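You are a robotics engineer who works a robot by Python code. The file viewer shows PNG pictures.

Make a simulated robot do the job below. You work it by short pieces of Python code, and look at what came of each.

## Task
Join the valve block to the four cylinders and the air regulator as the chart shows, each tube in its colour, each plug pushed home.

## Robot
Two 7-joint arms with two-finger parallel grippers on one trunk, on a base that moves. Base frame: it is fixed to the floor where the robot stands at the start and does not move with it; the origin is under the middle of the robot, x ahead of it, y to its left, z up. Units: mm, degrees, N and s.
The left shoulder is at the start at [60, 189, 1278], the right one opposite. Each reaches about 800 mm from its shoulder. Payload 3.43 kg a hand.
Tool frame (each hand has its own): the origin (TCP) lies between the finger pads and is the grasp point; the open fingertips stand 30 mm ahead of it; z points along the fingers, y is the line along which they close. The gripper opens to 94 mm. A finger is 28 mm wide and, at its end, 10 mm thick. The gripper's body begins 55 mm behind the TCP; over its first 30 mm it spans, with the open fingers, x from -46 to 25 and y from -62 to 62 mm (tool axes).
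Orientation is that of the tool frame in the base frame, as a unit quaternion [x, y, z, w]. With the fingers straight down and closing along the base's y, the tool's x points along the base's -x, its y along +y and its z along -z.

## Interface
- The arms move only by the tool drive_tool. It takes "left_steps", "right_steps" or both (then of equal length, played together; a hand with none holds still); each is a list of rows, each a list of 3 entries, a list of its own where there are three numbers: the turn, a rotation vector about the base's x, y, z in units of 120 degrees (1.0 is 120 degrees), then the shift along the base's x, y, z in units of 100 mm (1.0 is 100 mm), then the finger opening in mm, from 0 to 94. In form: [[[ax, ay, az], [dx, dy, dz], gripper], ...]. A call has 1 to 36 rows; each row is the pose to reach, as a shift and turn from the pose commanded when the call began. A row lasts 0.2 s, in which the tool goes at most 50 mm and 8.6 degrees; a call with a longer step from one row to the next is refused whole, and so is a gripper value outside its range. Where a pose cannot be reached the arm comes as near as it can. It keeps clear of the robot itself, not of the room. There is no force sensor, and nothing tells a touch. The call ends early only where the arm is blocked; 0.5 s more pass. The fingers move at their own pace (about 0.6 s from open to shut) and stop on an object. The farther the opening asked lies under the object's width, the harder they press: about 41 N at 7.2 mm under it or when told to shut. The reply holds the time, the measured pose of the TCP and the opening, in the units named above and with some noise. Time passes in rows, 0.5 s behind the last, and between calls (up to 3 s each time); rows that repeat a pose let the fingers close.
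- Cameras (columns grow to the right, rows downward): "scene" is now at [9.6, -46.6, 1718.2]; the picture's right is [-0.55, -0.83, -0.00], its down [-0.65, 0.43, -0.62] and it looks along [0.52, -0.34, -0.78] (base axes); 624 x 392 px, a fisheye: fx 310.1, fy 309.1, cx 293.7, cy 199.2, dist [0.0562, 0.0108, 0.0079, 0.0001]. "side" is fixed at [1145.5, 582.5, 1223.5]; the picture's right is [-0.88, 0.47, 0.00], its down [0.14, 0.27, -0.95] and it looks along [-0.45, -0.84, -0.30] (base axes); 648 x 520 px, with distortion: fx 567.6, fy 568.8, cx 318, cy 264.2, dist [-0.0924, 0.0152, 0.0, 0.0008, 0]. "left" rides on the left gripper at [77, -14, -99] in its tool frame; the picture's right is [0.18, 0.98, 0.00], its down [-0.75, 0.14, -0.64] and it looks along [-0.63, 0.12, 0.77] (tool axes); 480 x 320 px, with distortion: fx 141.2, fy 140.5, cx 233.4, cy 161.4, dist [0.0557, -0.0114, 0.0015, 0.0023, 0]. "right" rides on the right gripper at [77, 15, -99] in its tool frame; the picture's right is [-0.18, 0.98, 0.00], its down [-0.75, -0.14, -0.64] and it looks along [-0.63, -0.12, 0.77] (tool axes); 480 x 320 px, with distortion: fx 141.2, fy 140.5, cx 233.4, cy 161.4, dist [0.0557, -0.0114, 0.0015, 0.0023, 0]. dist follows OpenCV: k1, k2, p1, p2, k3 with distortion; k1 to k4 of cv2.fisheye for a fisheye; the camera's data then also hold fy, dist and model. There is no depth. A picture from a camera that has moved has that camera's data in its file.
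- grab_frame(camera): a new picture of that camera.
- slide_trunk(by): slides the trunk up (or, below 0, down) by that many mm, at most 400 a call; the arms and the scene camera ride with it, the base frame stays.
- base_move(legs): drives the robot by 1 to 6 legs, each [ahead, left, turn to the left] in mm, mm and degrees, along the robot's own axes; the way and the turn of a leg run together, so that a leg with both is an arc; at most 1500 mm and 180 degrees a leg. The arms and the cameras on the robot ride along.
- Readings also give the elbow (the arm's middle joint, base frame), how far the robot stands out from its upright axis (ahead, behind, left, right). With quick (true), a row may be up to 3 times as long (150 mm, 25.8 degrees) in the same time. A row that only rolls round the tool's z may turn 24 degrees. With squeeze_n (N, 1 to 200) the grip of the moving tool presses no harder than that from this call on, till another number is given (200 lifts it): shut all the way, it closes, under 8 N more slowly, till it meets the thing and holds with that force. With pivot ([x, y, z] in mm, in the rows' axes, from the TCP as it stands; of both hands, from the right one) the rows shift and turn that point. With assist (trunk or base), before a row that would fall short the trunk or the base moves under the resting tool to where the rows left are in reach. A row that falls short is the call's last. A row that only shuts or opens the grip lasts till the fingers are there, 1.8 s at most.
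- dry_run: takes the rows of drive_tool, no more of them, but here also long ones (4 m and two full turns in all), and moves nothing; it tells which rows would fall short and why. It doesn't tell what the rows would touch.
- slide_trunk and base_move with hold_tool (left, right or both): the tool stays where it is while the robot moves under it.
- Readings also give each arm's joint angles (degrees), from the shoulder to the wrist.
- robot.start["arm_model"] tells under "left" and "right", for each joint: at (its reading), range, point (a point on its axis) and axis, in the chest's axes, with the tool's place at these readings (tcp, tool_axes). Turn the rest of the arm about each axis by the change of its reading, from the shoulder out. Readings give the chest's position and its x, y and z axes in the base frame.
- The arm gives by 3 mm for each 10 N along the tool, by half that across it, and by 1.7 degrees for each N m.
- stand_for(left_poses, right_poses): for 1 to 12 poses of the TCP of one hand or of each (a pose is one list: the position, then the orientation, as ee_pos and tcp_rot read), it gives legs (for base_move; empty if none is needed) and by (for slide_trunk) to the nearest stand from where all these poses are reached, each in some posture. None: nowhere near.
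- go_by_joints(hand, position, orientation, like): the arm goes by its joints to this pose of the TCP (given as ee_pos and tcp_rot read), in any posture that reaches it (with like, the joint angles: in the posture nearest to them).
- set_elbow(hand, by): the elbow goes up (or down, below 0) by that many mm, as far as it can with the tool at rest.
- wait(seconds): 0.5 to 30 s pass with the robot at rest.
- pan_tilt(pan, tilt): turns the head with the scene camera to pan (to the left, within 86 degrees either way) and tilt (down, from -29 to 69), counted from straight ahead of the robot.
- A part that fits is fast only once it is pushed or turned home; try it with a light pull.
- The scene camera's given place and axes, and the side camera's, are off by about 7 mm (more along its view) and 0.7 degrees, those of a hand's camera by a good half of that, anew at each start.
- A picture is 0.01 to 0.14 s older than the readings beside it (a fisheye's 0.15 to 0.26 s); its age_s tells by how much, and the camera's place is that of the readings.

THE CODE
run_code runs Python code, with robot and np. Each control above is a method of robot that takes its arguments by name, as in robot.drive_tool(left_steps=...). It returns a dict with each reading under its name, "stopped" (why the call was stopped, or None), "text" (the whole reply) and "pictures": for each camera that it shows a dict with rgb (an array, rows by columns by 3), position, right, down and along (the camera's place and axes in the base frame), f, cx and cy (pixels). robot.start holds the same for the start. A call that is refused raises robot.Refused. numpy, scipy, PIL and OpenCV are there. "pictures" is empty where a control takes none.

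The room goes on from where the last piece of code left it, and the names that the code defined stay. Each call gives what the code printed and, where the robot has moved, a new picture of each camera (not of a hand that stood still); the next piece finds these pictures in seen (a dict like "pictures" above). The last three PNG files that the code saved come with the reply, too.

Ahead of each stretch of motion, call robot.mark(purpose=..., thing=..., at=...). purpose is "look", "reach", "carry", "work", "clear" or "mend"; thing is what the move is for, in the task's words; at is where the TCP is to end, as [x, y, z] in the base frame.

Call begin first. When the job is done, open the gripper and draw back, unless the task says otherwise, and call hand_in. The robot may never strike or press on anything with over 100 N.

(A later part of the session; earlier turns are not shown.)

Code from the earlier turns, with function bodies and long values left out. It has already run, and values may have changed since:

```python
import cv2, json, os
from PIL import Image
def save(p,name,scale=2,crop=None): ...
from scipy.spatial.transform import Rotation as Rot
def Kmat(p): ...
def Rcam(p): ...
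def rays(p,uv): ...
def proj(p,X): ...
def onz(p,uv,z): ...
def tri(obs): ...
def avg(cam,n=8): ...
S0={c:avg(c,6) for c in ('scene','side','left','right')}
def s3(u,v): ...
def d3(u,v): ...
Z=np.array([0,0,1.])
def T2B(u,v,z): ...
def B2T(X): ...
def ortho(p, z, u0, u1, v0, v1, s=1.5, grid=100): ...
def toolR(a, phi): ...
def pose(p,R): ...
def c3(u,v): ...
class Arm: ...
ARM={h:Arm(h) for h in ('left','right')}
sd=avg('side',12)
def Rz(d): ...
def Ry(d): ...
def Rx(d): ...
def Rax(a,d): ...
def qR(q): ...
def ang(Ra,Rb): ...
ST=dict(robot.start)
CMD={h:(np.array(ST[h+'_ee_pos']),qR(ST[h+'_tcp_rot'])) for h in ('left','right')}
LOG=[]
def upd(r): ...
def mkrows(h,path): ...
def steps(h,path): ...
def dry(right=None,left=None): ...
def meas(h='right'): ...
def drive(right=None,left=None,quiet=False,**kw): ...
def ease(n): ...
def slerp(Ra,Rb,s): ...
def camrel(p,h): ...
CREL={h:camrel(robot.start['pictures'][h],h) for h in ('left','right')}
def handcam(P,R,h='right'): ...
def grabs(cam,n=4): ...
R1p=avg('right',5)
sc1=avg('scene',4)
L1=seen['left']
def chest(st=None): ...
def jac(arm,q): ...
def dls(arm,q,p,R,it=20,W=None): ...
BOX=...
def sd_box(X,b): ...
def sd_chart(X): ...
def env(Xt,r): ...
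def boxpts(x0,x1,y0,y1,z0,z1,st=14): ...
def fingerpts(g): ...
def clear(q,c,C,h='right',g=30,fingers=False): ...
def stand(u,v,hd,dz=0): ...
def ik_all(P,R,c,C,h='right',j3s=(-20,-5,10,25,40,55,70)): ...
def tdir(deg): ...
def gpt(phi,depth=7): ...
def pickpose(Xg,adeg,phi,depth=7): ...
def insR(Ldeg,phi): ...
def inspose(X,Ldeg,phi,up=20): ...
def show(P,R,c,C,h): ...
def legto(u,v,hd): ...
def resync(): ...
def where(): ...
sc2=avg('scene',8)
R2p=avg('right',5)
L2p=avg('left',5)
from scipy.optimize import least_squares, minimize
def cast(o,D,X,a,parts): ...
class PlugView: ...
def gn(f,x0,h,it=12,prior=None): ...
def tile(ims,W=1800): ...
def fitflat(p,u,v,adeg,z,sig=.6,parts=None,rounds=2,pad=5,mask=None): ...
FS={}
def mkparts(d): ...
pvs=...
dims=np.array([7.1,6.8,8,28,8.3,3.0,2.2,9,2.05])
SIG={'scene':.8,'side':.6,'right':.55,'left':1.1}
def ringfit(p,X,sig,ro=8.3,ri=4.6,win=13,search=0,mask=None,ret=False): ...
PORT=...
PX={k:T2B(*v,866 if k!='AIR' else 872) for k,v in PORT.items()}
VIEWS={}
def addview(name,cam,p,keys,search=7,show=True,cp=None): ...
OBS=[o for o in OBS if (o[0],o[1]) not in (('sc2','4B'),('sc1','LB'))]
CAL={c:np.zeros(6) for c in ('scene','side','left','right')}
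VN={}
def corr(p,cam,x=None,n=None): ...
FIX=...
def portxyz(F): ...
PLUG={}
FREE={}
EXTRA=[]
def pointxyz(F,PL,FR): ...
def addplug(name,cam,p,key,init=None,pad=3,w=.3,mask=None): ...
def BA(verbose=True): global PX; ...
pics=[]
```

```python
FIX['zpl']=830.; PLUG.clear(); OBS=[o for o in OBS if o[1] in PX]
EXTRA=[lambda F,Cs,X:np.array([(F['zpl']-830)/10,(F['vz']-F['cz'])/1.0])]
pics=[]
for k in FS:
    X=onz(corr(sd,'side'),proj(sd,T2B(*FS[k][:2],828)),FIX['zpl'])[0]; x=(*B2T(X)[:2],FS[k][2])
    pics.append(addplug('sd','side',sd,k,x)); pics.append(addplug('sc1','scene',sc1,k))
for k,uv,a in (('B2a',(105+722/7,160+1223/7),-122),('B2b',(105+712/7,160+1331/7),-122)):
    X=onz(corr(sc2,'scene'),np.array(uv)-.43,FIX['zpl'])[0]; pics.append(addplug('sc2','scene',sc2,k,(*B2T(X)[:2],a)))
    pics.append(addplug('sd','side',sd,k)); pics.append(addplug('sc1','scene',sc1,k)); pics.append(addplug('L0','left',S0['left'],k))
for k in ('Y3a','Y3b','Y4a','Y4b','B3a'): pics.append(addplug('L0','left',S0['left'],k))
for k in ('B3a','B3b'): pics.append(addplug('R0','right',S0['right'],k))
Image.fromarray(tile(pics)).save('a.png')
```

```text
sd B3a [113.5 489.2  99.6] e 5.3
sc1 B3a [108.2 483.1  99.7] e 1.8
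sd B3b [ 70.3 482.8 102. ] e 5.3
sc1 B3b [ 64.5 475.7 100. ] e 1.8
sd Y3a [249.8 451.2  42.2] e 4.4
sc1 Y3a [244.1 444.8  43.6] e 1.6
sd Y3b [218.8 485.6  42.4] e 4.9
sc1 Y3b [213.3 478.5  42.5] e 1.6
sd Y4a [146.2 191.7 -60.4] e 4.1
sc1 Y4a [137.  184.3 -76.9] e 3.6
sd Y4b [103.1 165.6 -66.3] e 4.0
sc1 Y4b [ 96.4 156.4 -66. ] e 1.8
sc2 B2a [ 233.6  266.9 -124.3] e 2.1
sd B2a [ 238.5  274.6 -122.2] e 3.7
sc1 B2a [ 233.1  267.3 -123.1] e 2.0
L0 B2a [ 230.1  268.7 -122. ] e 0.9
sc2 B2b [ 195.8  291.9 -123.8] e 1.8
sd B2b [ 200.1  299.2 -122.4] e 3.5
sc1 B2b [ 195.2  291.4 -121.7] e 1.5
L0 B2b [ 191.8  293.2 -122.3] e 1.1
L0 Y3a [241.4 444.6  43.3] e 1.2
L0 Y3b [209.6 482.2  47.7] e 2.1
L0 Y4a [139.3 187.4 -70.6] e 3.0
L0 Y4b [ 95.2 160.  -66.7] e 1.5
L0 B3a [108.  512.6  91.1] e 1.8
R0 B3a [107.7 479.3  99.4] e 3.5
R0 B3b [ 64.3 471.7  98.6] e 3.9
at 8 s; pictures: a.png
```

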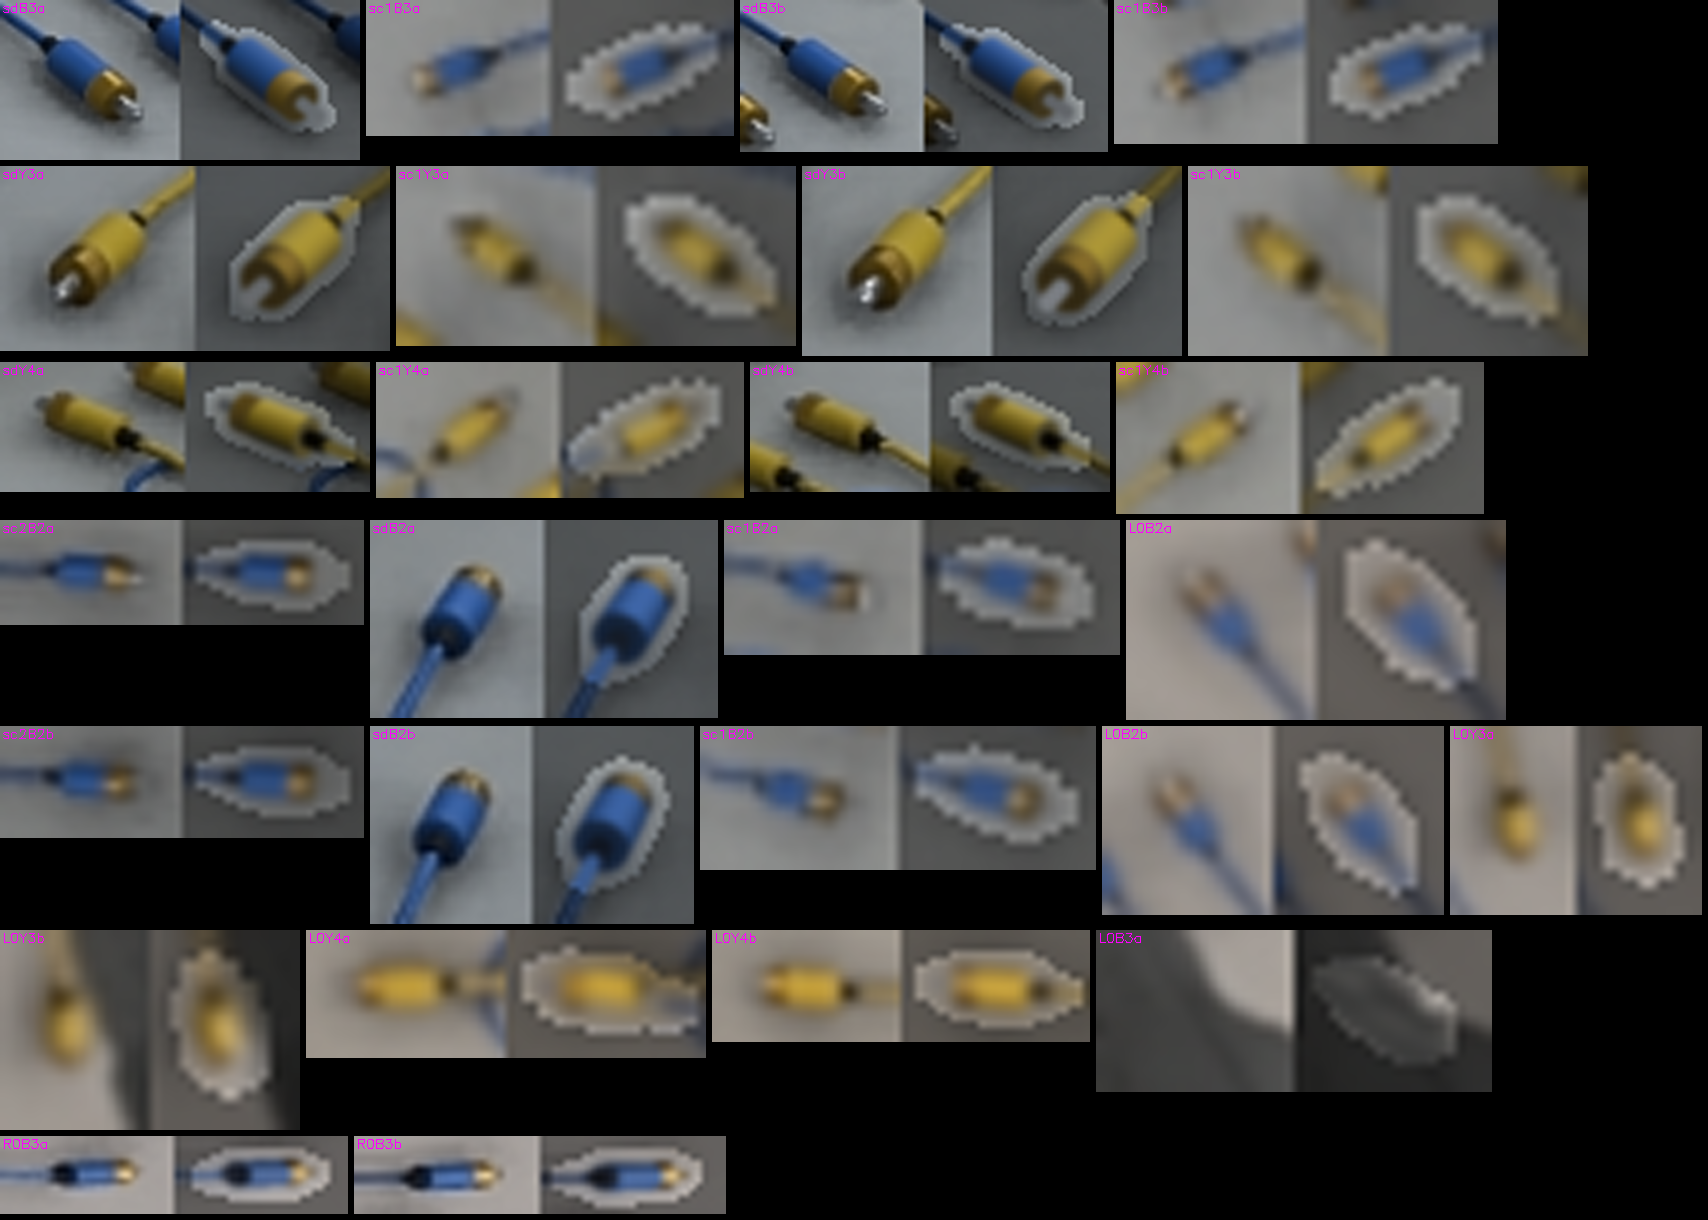

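```python
OBS=[o for o in OBS if (o[0],o[1][:-1]) not in (('L0','B3a'),('L0','Y3b'),('sc1','Y4a'),('L0','Y4a'))]
SP=BA(); print(PLUG)
def setboxes():
    global BOX
    F=FIX; zt=F['zpl']-7; z=F['cz']
    BOX={'valve':(F['vu']-66,F['vu']+56,F['vv']-115,F['vv']+115,zt,z),'air':(F['Au']-38,F['Au']+22,F['Av']-95,F['Av']+28,zt,F['Az']),'knob':(F['Au']-25,F['Au']+15,F['Av']-85,F['Av']-45,F['Az'],F['Az']+52)}
    for c,sg in (('L',1),('C',1),('S',-1),('T',-1)):
        u,v=F[c+'u'],F[c+'v']; BOX[c+'cyl']=(u-35,u+17,v-84,v+84,zt,z); BOX[c+'feet']=(u-58,u+40,v-78,v+78,zt,zt+6)
        BOX[c+'rod']=(u-21,u+3,*sorted((v+sg*84,v+sg*125)),zt+10,zt+35)
    for k in DONE:
        t=B2T(PX[k]); BOX['plug'+k]=(t[0]-7,t[0]+7,t[1]-7,t[1]+7,t[2],t[2]+36)
DONE=[]; setboxes()
def qnow(h): return np.array(ST[h+'_joint angles'],float)
def fkB(h,q):
    c,C=chest(); p,R,_,_=ARM[h].fk(q); return c+C@p,C@R
def simulate(h,path,q=None,sub=2,cC=None):
    c,C=cC or chest(); q=qnow(h) if q is None else q; Q=[]; E=[]; prev=None
    for p,R,g in path:
        if prev is not None: q,e=dls(ARM[h],q,C.T@((p+prev[0])/2-c),C.T@slerp(prev[1],R,.5))
        q,e=dls(ARM[h],q,C.T@(p-c),C.T@R); Q.append(q); E.append(e); prev=(p,R)
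    return np.array(Q),np.array(E)
def check(h,path,q=None,every=3,fingers=False,cC=None):
    c,C=cC or chest(); Q,E=simulate(h,path,q,cC=cC); cl=[clear(q_,c,C,h,path[i][2],fingers) for i,q_ in enumerate(Q)]
    for i in sorted(set(list(range(0,len(Q),every))+[len(Q)-1])): print(i,B2T(path[i][0]).round(0),Q[i].round(0).astype(int),'e %.3f clr %.0f %s'%(E[i],*cl[i]))
    i=int(np.argmin([x[0] for x in cl])); print('rows',len(path),'min clr %.0f %s at %d'%(*cl[i],i),'max e %.3f'%E.max(),'max dq',np.abs(np.diff(Q,axis=0)).max(0).round(0) if len(Q)>1 else '', 'steps %.1f %.1f'%steps(h,path)); return Q
def retime(P,Rs,g0,g1,vmax=44,wmax=7.8,rollmax=None,gspan=(0,.8),n=None):
    P=np.array(P); d=[0]
    for i in range(1,len(P)):
        d.append(d[-1]+max(np.linalg.norm(P[i]-P[i-1])/vmax,ang(Rs[i],Rs[i-1])/wmax,1e-6))
    d=np.array(d); out=[]
    if n is None: n=max(2,int(np.ceil(d[-1]+2.2)))
    # ramp up and down over about two rows
    tt=np.linspace(0,n,400); v=np.clip(np.minimum(tt+.25,n-tt+.25)/2.2,0,1); s=np.r_[0,np.cumsum(v[1:]+v[:-1])]; s*=d[-1]/s[-1]
    for k in range(1,n+1):
        x=np.interp(k,tt,s); j=min(len(d)-2,np.searchsorted(d,x,side='right')-1); t=(x-d[j])/(d[j+1]-d[j])
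        out.append((P[j]+(P[j+1]-P[j])*t,slerp(Rs[j],Rs[j+1],t),g0+(g1-g0)*float(np.clip((k/n-gspan[0])/(gspan[1]-gspan[0]),0,1))))
    return out
def bez(ctrl,t):
    P=[np.array(c,float) for c in ctrl]
    while len(P)>1: P=[a+(b-a)*t for a,b in zip(P[:-1],P[1:])]
    return P[0]
def jpath(h,q0,q1,P1,R1,P0=None,R0=None,N=80,via=()):
    if P0 is None: P0,R0=CMD[h]
    a=fkB(h,q0); b=fkB(h,q1); P=[];Rs=[]
    for t in np.linspace(0,1,N):
        p,R=fkB(h,bez([q0,*via,q1],t)); P.append(p+(P0-a[0])*(1-t)+(P1-b[0])*t); Rs.append(slerp(R0@a[1].T,R1@b[1].T,t)@R)
    return P,Rs
def bestq(h,P,R,branch,j3=12,cC=None):
    c,C=cC or chest(); qs=[q for q in ik_all(P,R,c,C,h,j3s=np.arange(-24,95,4)) if q[5]*branch>0]
    return min(qs,key=lambda q:abs(q[2]-j3)+3*max(0,q[5]-50)) if qs else None
def graspat(x,phi,back=18.,depth=6.):
    Xg=T2B(x[0],x[1],FIX['zpl'])-back*tdir(x[2]); return pickpose(Xg,x[2],phi,depth)
for k in ('B2a','B2b'):
    for phi in (38,42): print(k,phi,show(*graspat(PLUG[k],phi),*chest(),'left'))
for L in (60,75,90,105): print('2A',L,show(*inspose(PX['2A'],L,40),*chest(),'left'))
for L in (90,135,160,180): print('CA',L,show(*inspose(PX['CA'],L,40),*chest(),'left'))
```

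```text
vu 392.10(2.33) vv -1.00(2.29) vz 869.21(2.61) yaw -0.41(0.17) sv 44.14(0.26) su 59.58(0.37) cl 129.84(0.62) cz 868.79(2.59) Lu 499.60(2.61) Lv 267.78(2.55) Cu 379.63(2.33) Cv 268.98(2.43) Su 495.74(2.82) Sv -332.51(2.90) Tu 376.31(2.49) Tv -281.00(2.74) Au 521.49(5.67) Av -89.60(2.45) Az 874.17(6.50) zpl 825.82(2.65)
scene [-1.29, -0.74, -10.02, -0.15, -0.01, 0.29] [3.47, 3.5, 2.84, 0.18, 0.19, 0.15]
side [1.62, 2.83, 4.15, -0.03, -0.31, -0.1] [3.35, 2.66, 4.35, 0.06, 0.15, 0.12]
left [-1.54, 0.57, -1.65, -0.06, -0.1, -0.07] [2.18, 2.2, 2.41, 0.24, 0.23, 0.22]
right [0.14, -0.73, 0.52, -0.03, -0.16, 0.22] [2.1, 2.04, 2.33, 0.21, 0.17, 0.16]
rms {'sd': 0.08, 'sc2': 0.12, 'R2': 0.11, 'R1': 0.03, 'sc1': 0.11, 'L0': 0.05, 'R0': 0.11}
bad []
{'B3a': array([109.2, 484.7,  99.9]), 'B3b': array([ 65.5, 477.8, 101.4]), 'Y3a': array([246.5, 446.2,  42.3]), 'Y3b': array([215.3, 480.7,  42.3]), 'Y4a': array([142.1, 184.4, -60. ]), 'Y4b': array([ 98.2, 157.7, -66.2]), 'B2a': array([ 235.1,  268.2, -122.7]), 'B2b': array([ 196.6,  293.1, -122.6])}
B2a 38 [4, 86, 10, 80, 50, 55, 4] clr 3 Ccyl | [4, 72, 40, 57, -133, -59, -170] clr 3 Ccyl
B2a 42 [3, 83, 10, 84, 52, 50, 3] clr 9 Ccyl | [3, 70, 40, 62, -131, -53, -171] clr 9 Ccyl
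B2b 38 [9, 85, 10, 89, 50, 50, -3] clr 36 table | [9, 60, 70, 37, -138, -61, -169] clr 36 table
B2b 42 [8, 82, 10, 93, 53, 45, -6] clr 42 Ccyl | [8, 56, 70, 43, -137, -55, -170] clr 42 Ccyl
2A 60 [-26, 86, 10, 42, -130, -57, 52] clr 43 Lcyl
2A 75 [-26, 79, 10, 62, 67, 43, -136] clr 44 Ccyl | [-26, 79, 10, 62, -113, -43, 44] clr 44 Ccyl
2A 90 [-28, 75, 10, 75, 92, 35, -148] clr 40 Ccyl | [-28, 75, 10, 75, -88, -35, 32] clr 40 Ccyl
2A 105 [-31, 72, 10, 85, 122, 32, -163] clr 41 Ccyl | [-31, 72, 10, 85, -58, -32, 17] clr 41 Ccyl
CA 90 [-6, 72, 10, 85, 81, 40, -160] clr 40 Ccyl | [-6, 72, 10, 85, -99, -40, 20] clr 40 Ccyl
CA 135 [-17, 69, 10, 108, -25, -47, -5] clr 60 Ccyl
CA 160 [-29, 69, 10, 111, 8, -50, 2] clr 62 Ccyl
CA 180 [-39, 39, 70, 61, -132, 33, 168] clr 56 chart | [-39, 69, 10, 106, 35, -44, 5] clr 56 chart
at 8 s; pictures: none, as the robot has not moved
```

```python
h='left'; phi=43
Pg,Rg=graspat(PLUG['B2a'],phi); Ph=Pg+60*Z-15*tdir(PLUG['B2a'][2])
q1=bestq(h,Ph,Rg,1); print(q1)
P,Rs=jpath(h,qnow(h),q1,Ph,Rg)
path=retime(P,Rs,94,32); Q=check(h,path,fingers=True); print(dry(left=path)['text'])
```

```text
[ 4.4 70.9 12.  92.4 49.5 49.9  4.8]
0 [ -36.  659. 1145.] [ 92   6  15 132   1  29 -32] e 0.000 clr 296 table
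3 [  69.  658. 1105.] [ 74  18  16 122  11  34 -24] e 0.000 clr 247 table
6 [ 170.  610. 1059.] [ 56  31  17 113  21  38 -16] e 0.000 clr 198 table
9 [ 242.  526. 1011.] [ 38  43  18 104  30  42  -9] e 0.000 clr 152 table
12 [274. 420. 962.] [22 55 18 96 39 46 -1] e 0.000 clr 93 Ccyl
15 [263. 318. 916.] [ 6 66 19 89 48 50  5] e 0.000 clr 59 Ccyl
16 [260. 306. 911.] [ 4 68 19 88 49 51  6] e 0.000 clr 59 Ccyl
rows 17 min clr 59 Ccyl at 16 max e 0.000 max dq [7. 5. 0. 3. 4. 2. 3.] steps 40.4 3.8
every row is in reach
at 8 s; pictures: scene, side
```

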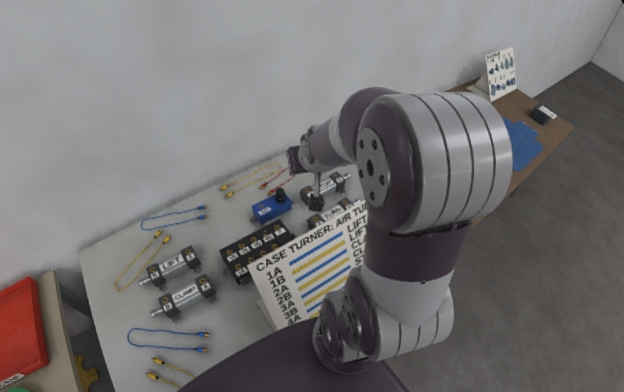

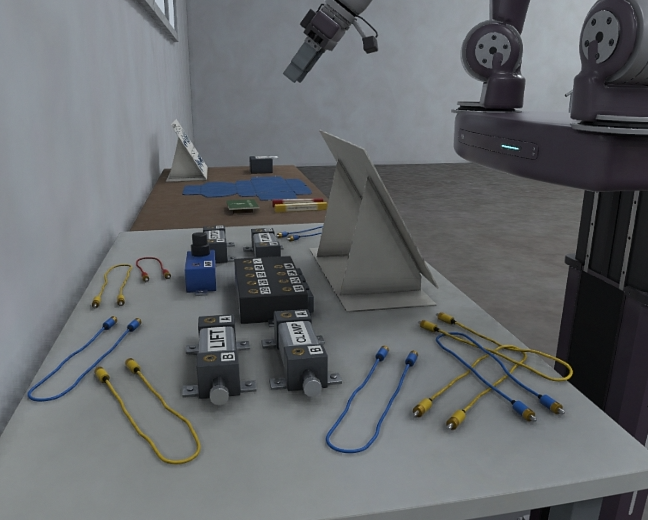

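```python
robot.mark(purpose='reach',thing='blue tube, first plug (for valve port 2A)',at=Pg.tolist())
k=46
r=drive(left=retime(P[:k+1],Rs[:k+1],94,50)); L3=avg('left',5)
r=drive(left=retime(P[k:],Rs[k:],50,32)); L4=avg('left',5); sd4=avg('side',3)
print(r['text'])
def tcpfrom(p,h):
    t,Rc=NOM[h]; R=Rcam(p)@Rc.T; return np.array(p['position'])-R@t,R
def nomrel(h):
    s=1 if h=='right' else -1
    return CREL[h]
for p in (S0['left'],L2p,L3,L4): pass
Pm,Rm=meas('left'); print(Rm.T@(L4['position']-Pm),(Rm.T@Rcam(L4)).round(4).tolist()); Pm,Rm=CMD['left']; print(Rm.T@(L4['position']-Pm),(Rm.T@Rcam(L4)).round(4).tolist()); print(CREL['left'][1].round(4).tolist())
save(L3,'a.png',3); save(L4,'b.png',3)
```

```text
left T [ 228.7  547.9 1022.6] err(uvz) [0.06, 0.48, 0.5] ang 0.25 w 50.2 q [42.5, 39.5, 19.3, 105.8, 28.3, 41.5, -10.4] chest z 1279.7
left T [259.5 306.8 909.3] err(uvz) [-0.13, 0.4, -1.22] ang 0.51 w 32.1 q [4.5, 66.1, 21.4, 86.7, 48.3, 50.5, 6.3] chest z 1280.6
time_s: 13.6
left_ee_pos: [717.4, -47.5, 909.3]
left_tcp_rot: [-0.316, 0.862, -0.133, -0.374]
left_gripper_width: 32.1
left_joint angles: [4.5, 66.1, 21.4, 86.7, 48.3, 50.5, 6.3]
left_elbow: [771.3, 62.9, 1316.7]
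right_ee_pos: [638.5, -461.4, 1254.2]
right_tcp_rot: [0.312, 0.893, -0.108, 0.305]
right_gripper_width: 40.0
right_joint angles: [22.7, -11.0, 16.4, 131.5, 5.1, 5.3, -5.8]
right_elbow: [378.3, -245.9, 1592.6]
left joints allow a turn about the tool's z of: [180.0, -160.0]
trunk travel left (down, up): [-852.0, 138.0]
robot x, y, heading: [360.4, -36.8, -16.8]
stands out: [486.0, 245.0, 279.0, 364.0]
chest position: [361.7, -37.9, 1280.6]
chest axes: [[0.9572, -0.2896, -0.0013], [0.2896, 0.9572, 0.0002], [0.0012, -0.0006, 1.0]]
head pan, tilt: [-33.6, 51.5]
[ 77.8 -14.  -99.7] [[0.1831, -0.7549, -0.6298], [0.9831, 0.1413, 0.1165], [0.001, -0.6405, 0.768]]
[ 77.1 -14.6 -98.7] [[0.186, -0.7517, -0.6326], [0.9825, 0.1387, 0.1239], [-0.0054, -0.6446, 0.7645]]
[[0.1834, -0.7516, -0.6337], [0.983, 0.1401, 0.1183], [-0.0001, -0.6446, 0.7645]]
at 14 s; pictures: scene, left, side, a.png, b.png
```

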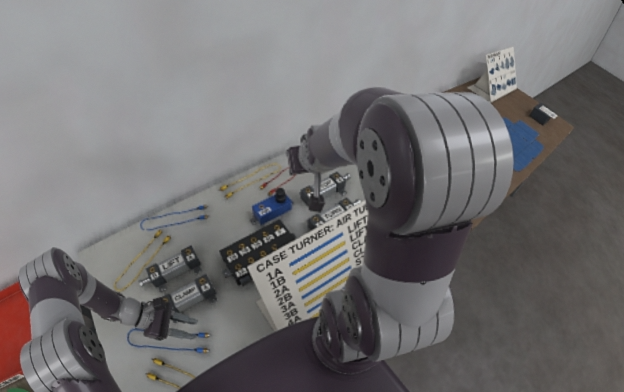

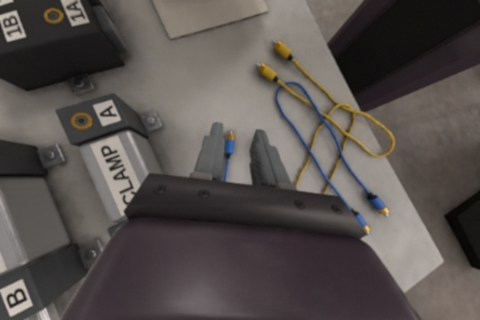

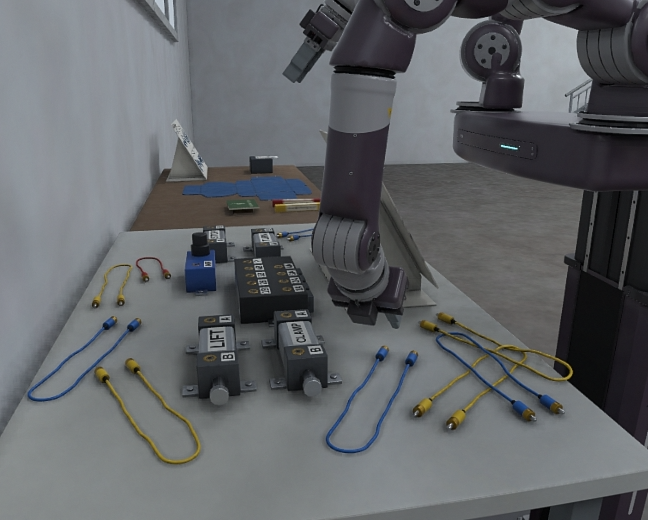

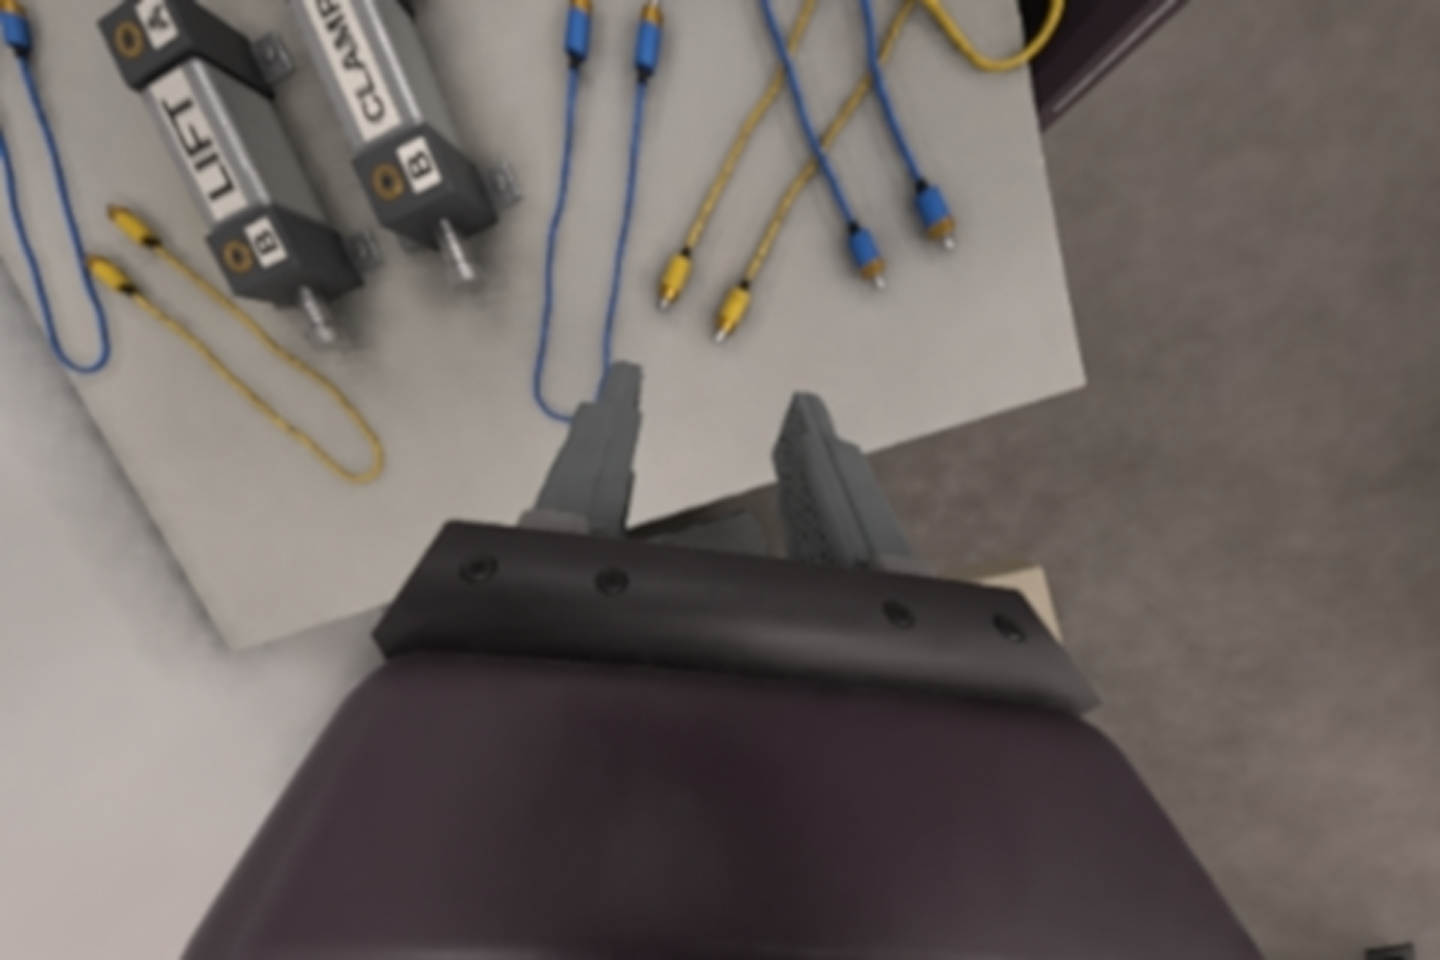

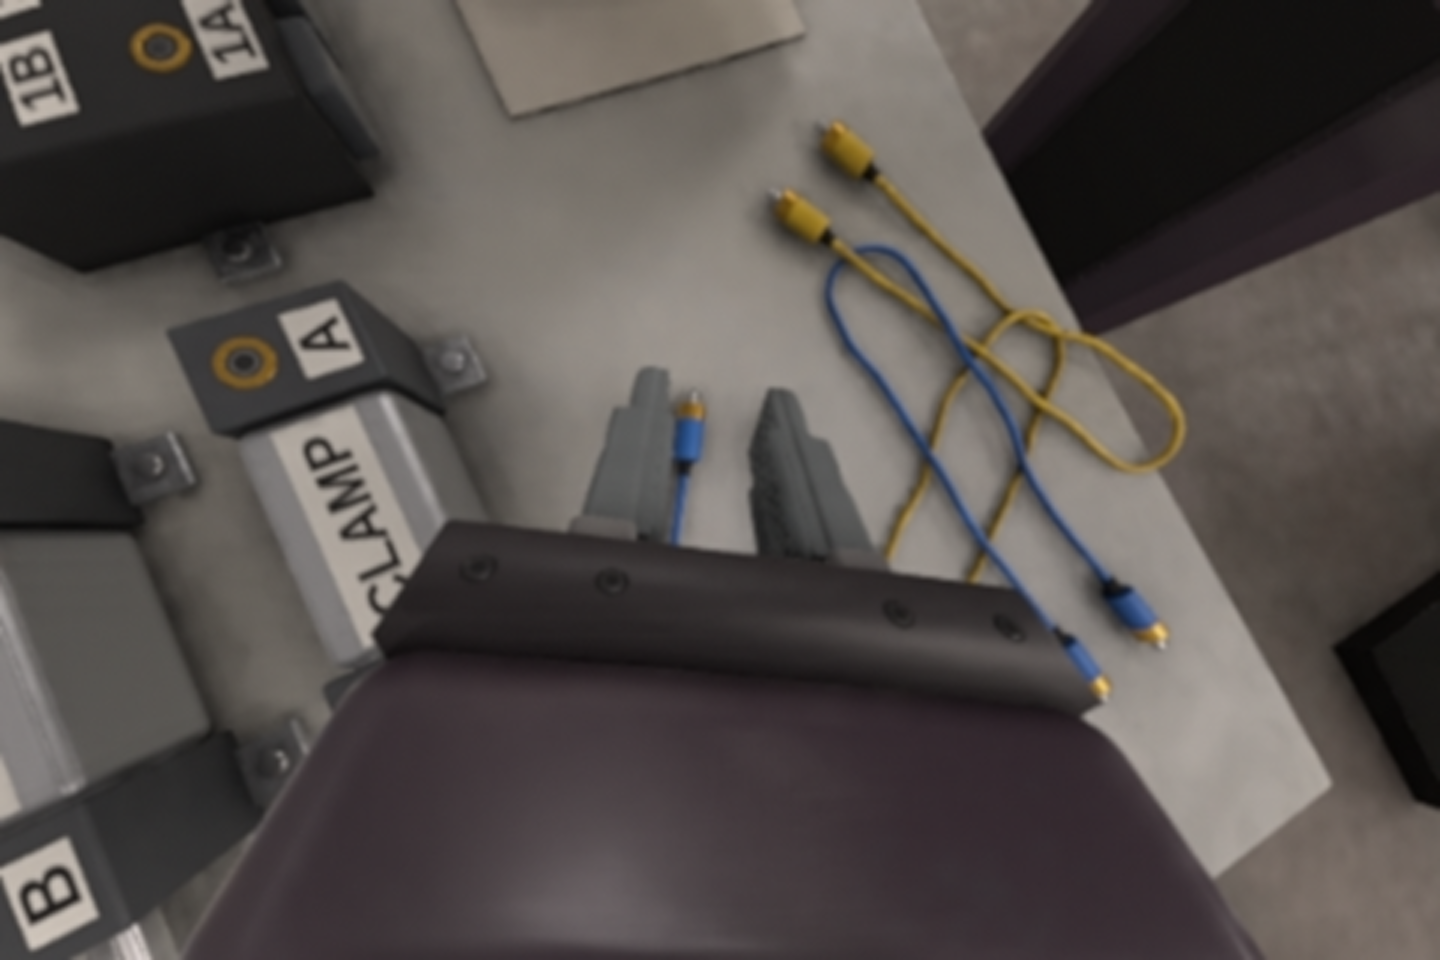

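```python
Rn=robot.grab_frame(camera='right')['pictures']['right']; Sn=robot.grab_frame(camera='scene')['pictures']['scene']
print(Rn['position'],R2p['position'],np.round(Rn['along'],4).tolist(),np.round(R2p['along'],4).tolist(),Sn['position'],sc2['position'],np.round(Sn['along'],4).tolist(),np.round(sc2['along'],4).tolist())
def addports(name,cam,p,keys,search=2.5): return addview(name,cam,p,keys,search,cp=corr(p,cam,n=VN.get(name)))
SIG['left']=.95
pics=addports('L3','left',L3,['LA','LB','CB'],5)+addports('L4','left',L4,['CA','1A'],5)
for k in ('Y3a','Y3b','B3a','B3b','B2b'): pics.append(addplug('L3','left',L3,k,pad=4))
for k in ('B2a','Y4a','Y4b','B3b'): pics.append(addplug('L4','left',L4,k,pad=3))
for k in ('Y3a','Y3b'): pics.append(addplug('L2','left',L2p,k,pad=4))
Image.fromarray(tile(pics)).save('a.png')
save(L4,'b.png',10,(180,110,300,200))
```

```text
[ 554.8 -372.1 1285.8] [ 554.2 -372.5 1287. ] [0.683, -0.6971, -0.2181] [0.6824, -0.6979, -0.2177] [ 356.2  -82.4 1720.4] [ 355.5  -81.  1720.4] [0.3961, -0.4796, -0.783] [0.3964, -0.4803, -0.7824]
L3 LA [506.5 197.5] amp 60 rel 0.09; L3 LB [506.8 329.8] amp 63 rel 0.09; L3 CB [384.3 330.8] amp 62 rel 0.10; L4 CA [381.4 203. ] amp 67 rel 0.22; L4 1A [364.5  84.6] amp 65 rel 0.19; L3 Y3a [247.5 444.7  44. ] e 2.3
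L3 Y3b [216.  479.6  44. ] e 2.4
L3 B3a [109.9 483.  100.4] e 2.1
L3 B3b [ 65.8 475.9 101.9] e 2.5
L3 B2b [ 198.2  289.5 -122.7] e 2.2
L4 B2a [ 234.7  267.6 -122.9] e 3.1
L4 Y4a [141.  182.9 -60.8] e 2.9
L4 Y4b [ 97.5 156.7 -65.5] e 2.5
L4 B3b [ 63.9 478.2 101.6] e 3.4
L2 Y3a [249.4 447.   42.3] e 2.2
L2 Y3b [218.1 481.9  42.6] e 2.1
at 14 s; pictures: a.png, b.png
```

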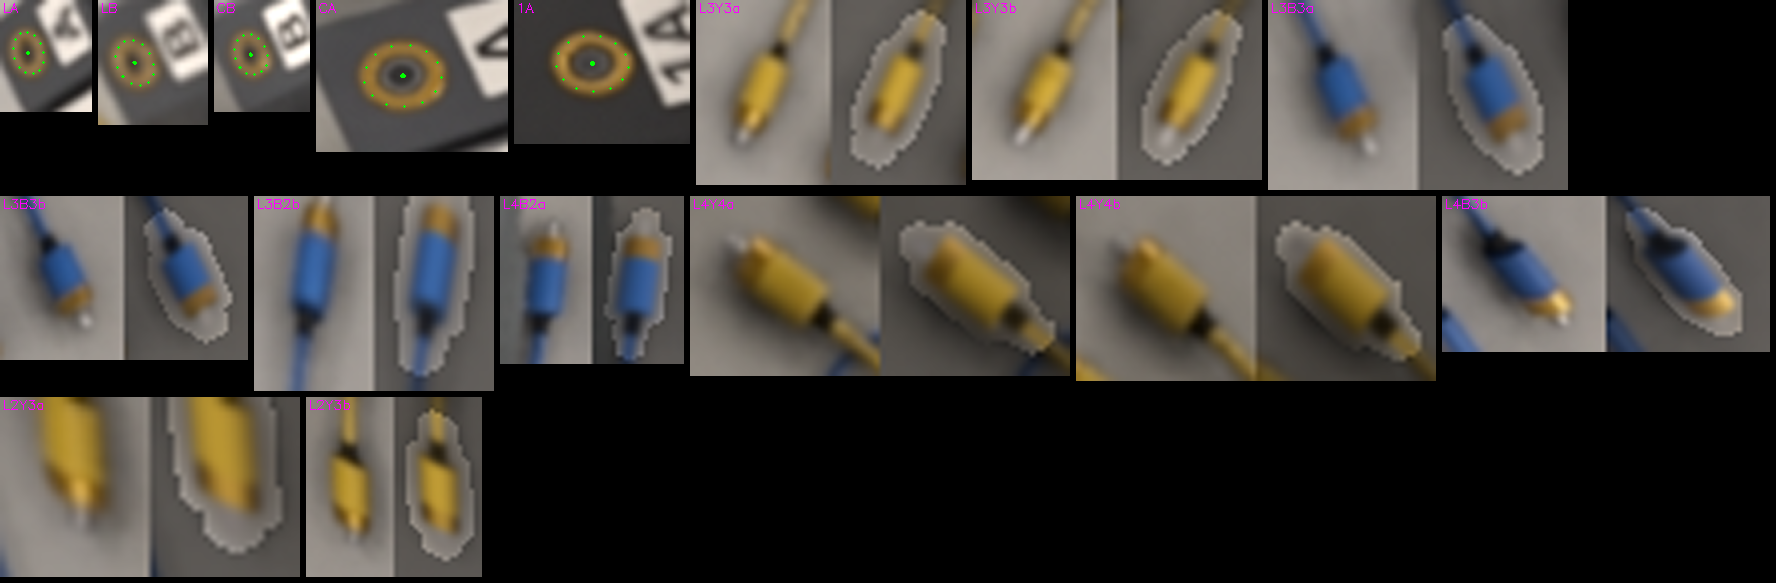

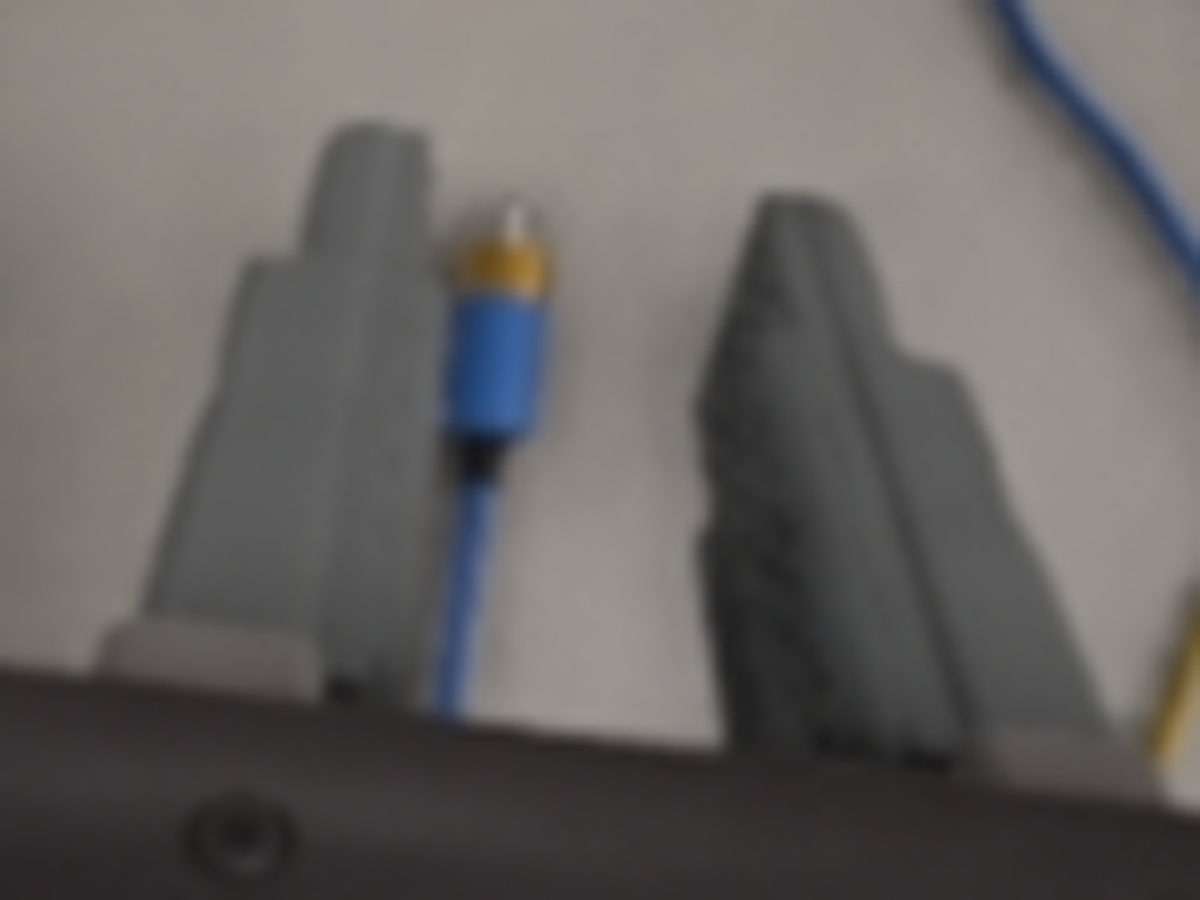

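```python
ringfit.__defaults__=(9.4,5.6,14,0,None,False)
pics=addports('L3','left',L3,['LA','LB','CB'],5)+addports('L4','left',L4,['CA','1A'],5)
OBS=[o for o in OBS if (o[0],o[1][:-1]) not in (('L2','Y3a'),)]
SP=BA(); print(PLUG['B2a'],SP['B2a'])
RELS={'left':[],'right':[]}
def addrel(h,p,P,R): RELS[h].append((R.T@(p['position']-P),R.T@Rcam(p)))
addrel('left',S0['left'],np.array(robot.start['left_ee_pos']),qR(robot.start['left_tcp_rot'])); addrel('right',S0['right'],np.array(robot.start['right_ee_pos']),qR(robot.start['right_tcp_rot']))
for p,l in ((L1,LOG[0]),(L3,LOG[1]),(L4,LOG[2])): addrel('left',p,np.array(l['left_ee_pos']),qR(l['left_tcp_rot']))
addrel('left',L2p,np.array([524.9,376.3,1149.5]),qR([-0.383,0.924,-0.001,-0.002])); addrel('right',R2p,np.array([639.8,-459.1,1254.7]),qR([0.312,0.893,-0.108,0.305]))
for p,l in ((R1p,LOG[0]),(Rn,LOG[2])): addrel('right',p,np.array(l['right_ee_pos']),qR(l['right_tcp_rot']))
def updrel():
    for h in RELS:
        t=np.array([x[0] for x in RELS[h]]); Rm=Rot.from_matrix([x[1] for x in RELS[h]]).mean().as_matrix(); CREL[h]=(t.mean(0),Rm)
        print(h,np.round(t.mean(0),2).tolist(),np.round(t.std(0),2).tolist(),Rm.round(4).tolist(),np.round([ang(x[1],Rm) for x in RELS[h]],2)[-6:].tolist())
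updrel()
def tcpfrom(p,h):
    t,Rc=CREL[h]; R=Rcam(p)@Rc.T; return np.array(p['position'])-R@t,R
P4,R4=tcpfrom(L4,'left'); cp=corr(L4,'left')
print(proj(cp,[P4+R4@np.array(x) for x in ((14,-16,30),(14,16,30),(-14,16,30),(14,-26,30),(14,26,30),(14,-26,0),(14,26,0))]))
print('seen',(222.6,122.6),(255.7,128.7),(249,150))
```

```text
L3 LA outside
L3 LB [506.8 329.8] amp 66 rel 0.07; L3 CB [384.3 330.7] amp 64 rel 0.08; L4 CA [381.4 203. ] amp 77 rel 0.05; L4 1A outside
vu 392.44(1.43) vv 0.76(1.73) vz 871.85(1.31) yaw -0.40(0.14) sv 44.17(0.22) su 59.66(0.32) cl 129.87(0.45) cz 871.48(1.29) Lu 500.12(1.61) Lv 269.87(1.54) Cu 379.97(1.42) Cv 271.00(1.38) Su 496.20(1.87) Sv -330.77(2.51) Tu 376.72(1.60) Tv -279.19(2.32) Au 523.19(4.91) Av -88.34(2.13) Az 874.91(6.14) zpl 828.13(1.29)
scene [-1.43, -1.04, -12.93, -0.1, -0.08, 0.31] [3.08, 3.28, 2.0, 0.17, 0.17, 0.13]
side [2.04, 0.68, 0.31, -0.04, -0.32, -0.06] [2.49, 1.37, 1.86, 0.05, 0.11, 0.09]
left [-1.35, 2.11, -2.15, -0.13, 0.07, 0.14] [1.52, 1.14, 1.15, 0.11, 0.1, 0.11]
right [1.39, 0.22, -0.6, -0.14, -0.09, 0.24] [1.92, 1.85, 1.79, 0.18, 0.16, 0.14]
rms {'sd': 0.09, 'sc2': 0.12, 'R2': 0.11, 'R1': 0.06, 'sc1': 0.13, 'L0': 0.07, 'R0': 0.12, 'L3': 0.08, 'L4': 0.07, 'L2': 0.07}
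bad []
[ 235.1  269.9 -122.9] [1.3 1.3 1. ]
left [77.22, -14.07, -99.95] [0.87, 0.19, 0.86] [[0.1841, -0.7535, -0.6312], [0.9829, 0.1414, 0.1178], [0.0005, -0.6421, 0.7666]] [0.2, 0.15, 0.09, 0.13, 0.14]
right [76.24, 15.31, -99.18] [0.62, 1.31, 0.92] [[-0.1843, -0.7532, -0.6315], [0.9829, -0.1412, -0.1184], [-0.0, -0.6425, 0.7663]] [0.06, 0.09, 0.18, 0.07]
[[221.  123.1]
 [252.  128.4]
 [245.5 150.2]
 [211.  121.3]
 [261.5 129.9]
 [206.7 136.7]
 [266.7 146.2]]
seen (222.6, 122.6) (255.7, 128.7) (249, 150)
at 14 s; pictures: none, as the robot has not moved
```

```python
def toolcam(h,x=None):
    p=dict(robot.start['pictures'][h]); t,Rc=CREL[h]; p['position']=t.copy(); p['right'],p['down'],p['along']=Rc.T
    return corr(p,h,x)
def onplane(p,uv,n,d):
    D=rays(p,uv); n=np.array(n,float); t=(d-p['position']@n)/(D@n); return p['position']+D*t[:,None]
tc=toolcam('left')
def z10(u,v): return (180+(u+.5)/10-.5,110+(v+.5)/10-.5)
for n,a,b in (('inner tip',z10(431,131),z10(762,192)),('outer step',z10(243,260),z10(960,368)),('outer tip',z10(325,135),z10(850,205))):
    print(n,onplane(tc,[a,b],(1,0,0),14))
sc_=[s3(478,569),s3(611,581),s3(898,613),s3(1011,627)]
print('screws',onplane(tc,sc_,(1,0,0),24))
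print('rail',onplane(tc,[s3(448,521),s3(1020,590),s3(372,635),s3(1102,708)],(1,0,0),20))
def overlay(p,h,g,k=8,crop=(150,100,320,200)):
    im=cv2.resize(p['rgb'][crop[1]:crop[3],crop[0]:crop[2]],None,fx=k,fy=k,interpolation=cv2.INTER_CUBIC); tc=toolcam(h)
    for s in (1,-1):
        for y in (g/2,g/2+10):
            L=[(14,s*y,-10),(14,s*y,30),(-14,s*y,30),(-14,s*y,-10)]
            q=(proj(tc,L)-crop[:2]+.5)*k-.5; cv2.polylines(im,[np.round(q).astype(np.int32)],False,(255,0,0),1)
    return im
Image.fromarray(np.vstack([overlay(L4,'left',32,8,(140,100,340,190)),overlay(L1,'left',94,8,(140,100,340,190))])).save('a.png')
Image.fromarray(np.vstack([overlay(R2p,'right',40,8,(130,100,330,190)),overlay(S0['right'],'right',94,8,(130,100,330,190))])).save('b.png')
```

```text
inner tip [[ 14.  -14.4  31.6]
 [ 14.   20.   30.5]]
outer step [[ 14.  -28.5   1.1]
 [ 14.   34.5   2. ]]
outer tip [[ 14.  -24.5  26.6]
 [ 14.   29.5  30.9]]
screws [[ 24.  -37.3 -64.4]
 [ 24.  -19.  -64.1]
 [ 24.   26.2 -63.9]
 [ 24.   45.2 -63.8]]
rail [[ 20.  -47.  -52.6]
 [ 20.   57.1 -52.1]
 [ 20.  -47.1 -72.9]
 [ 20.   56.5 -73.4]]
at 14 s; pictures: a.png, b.png
```

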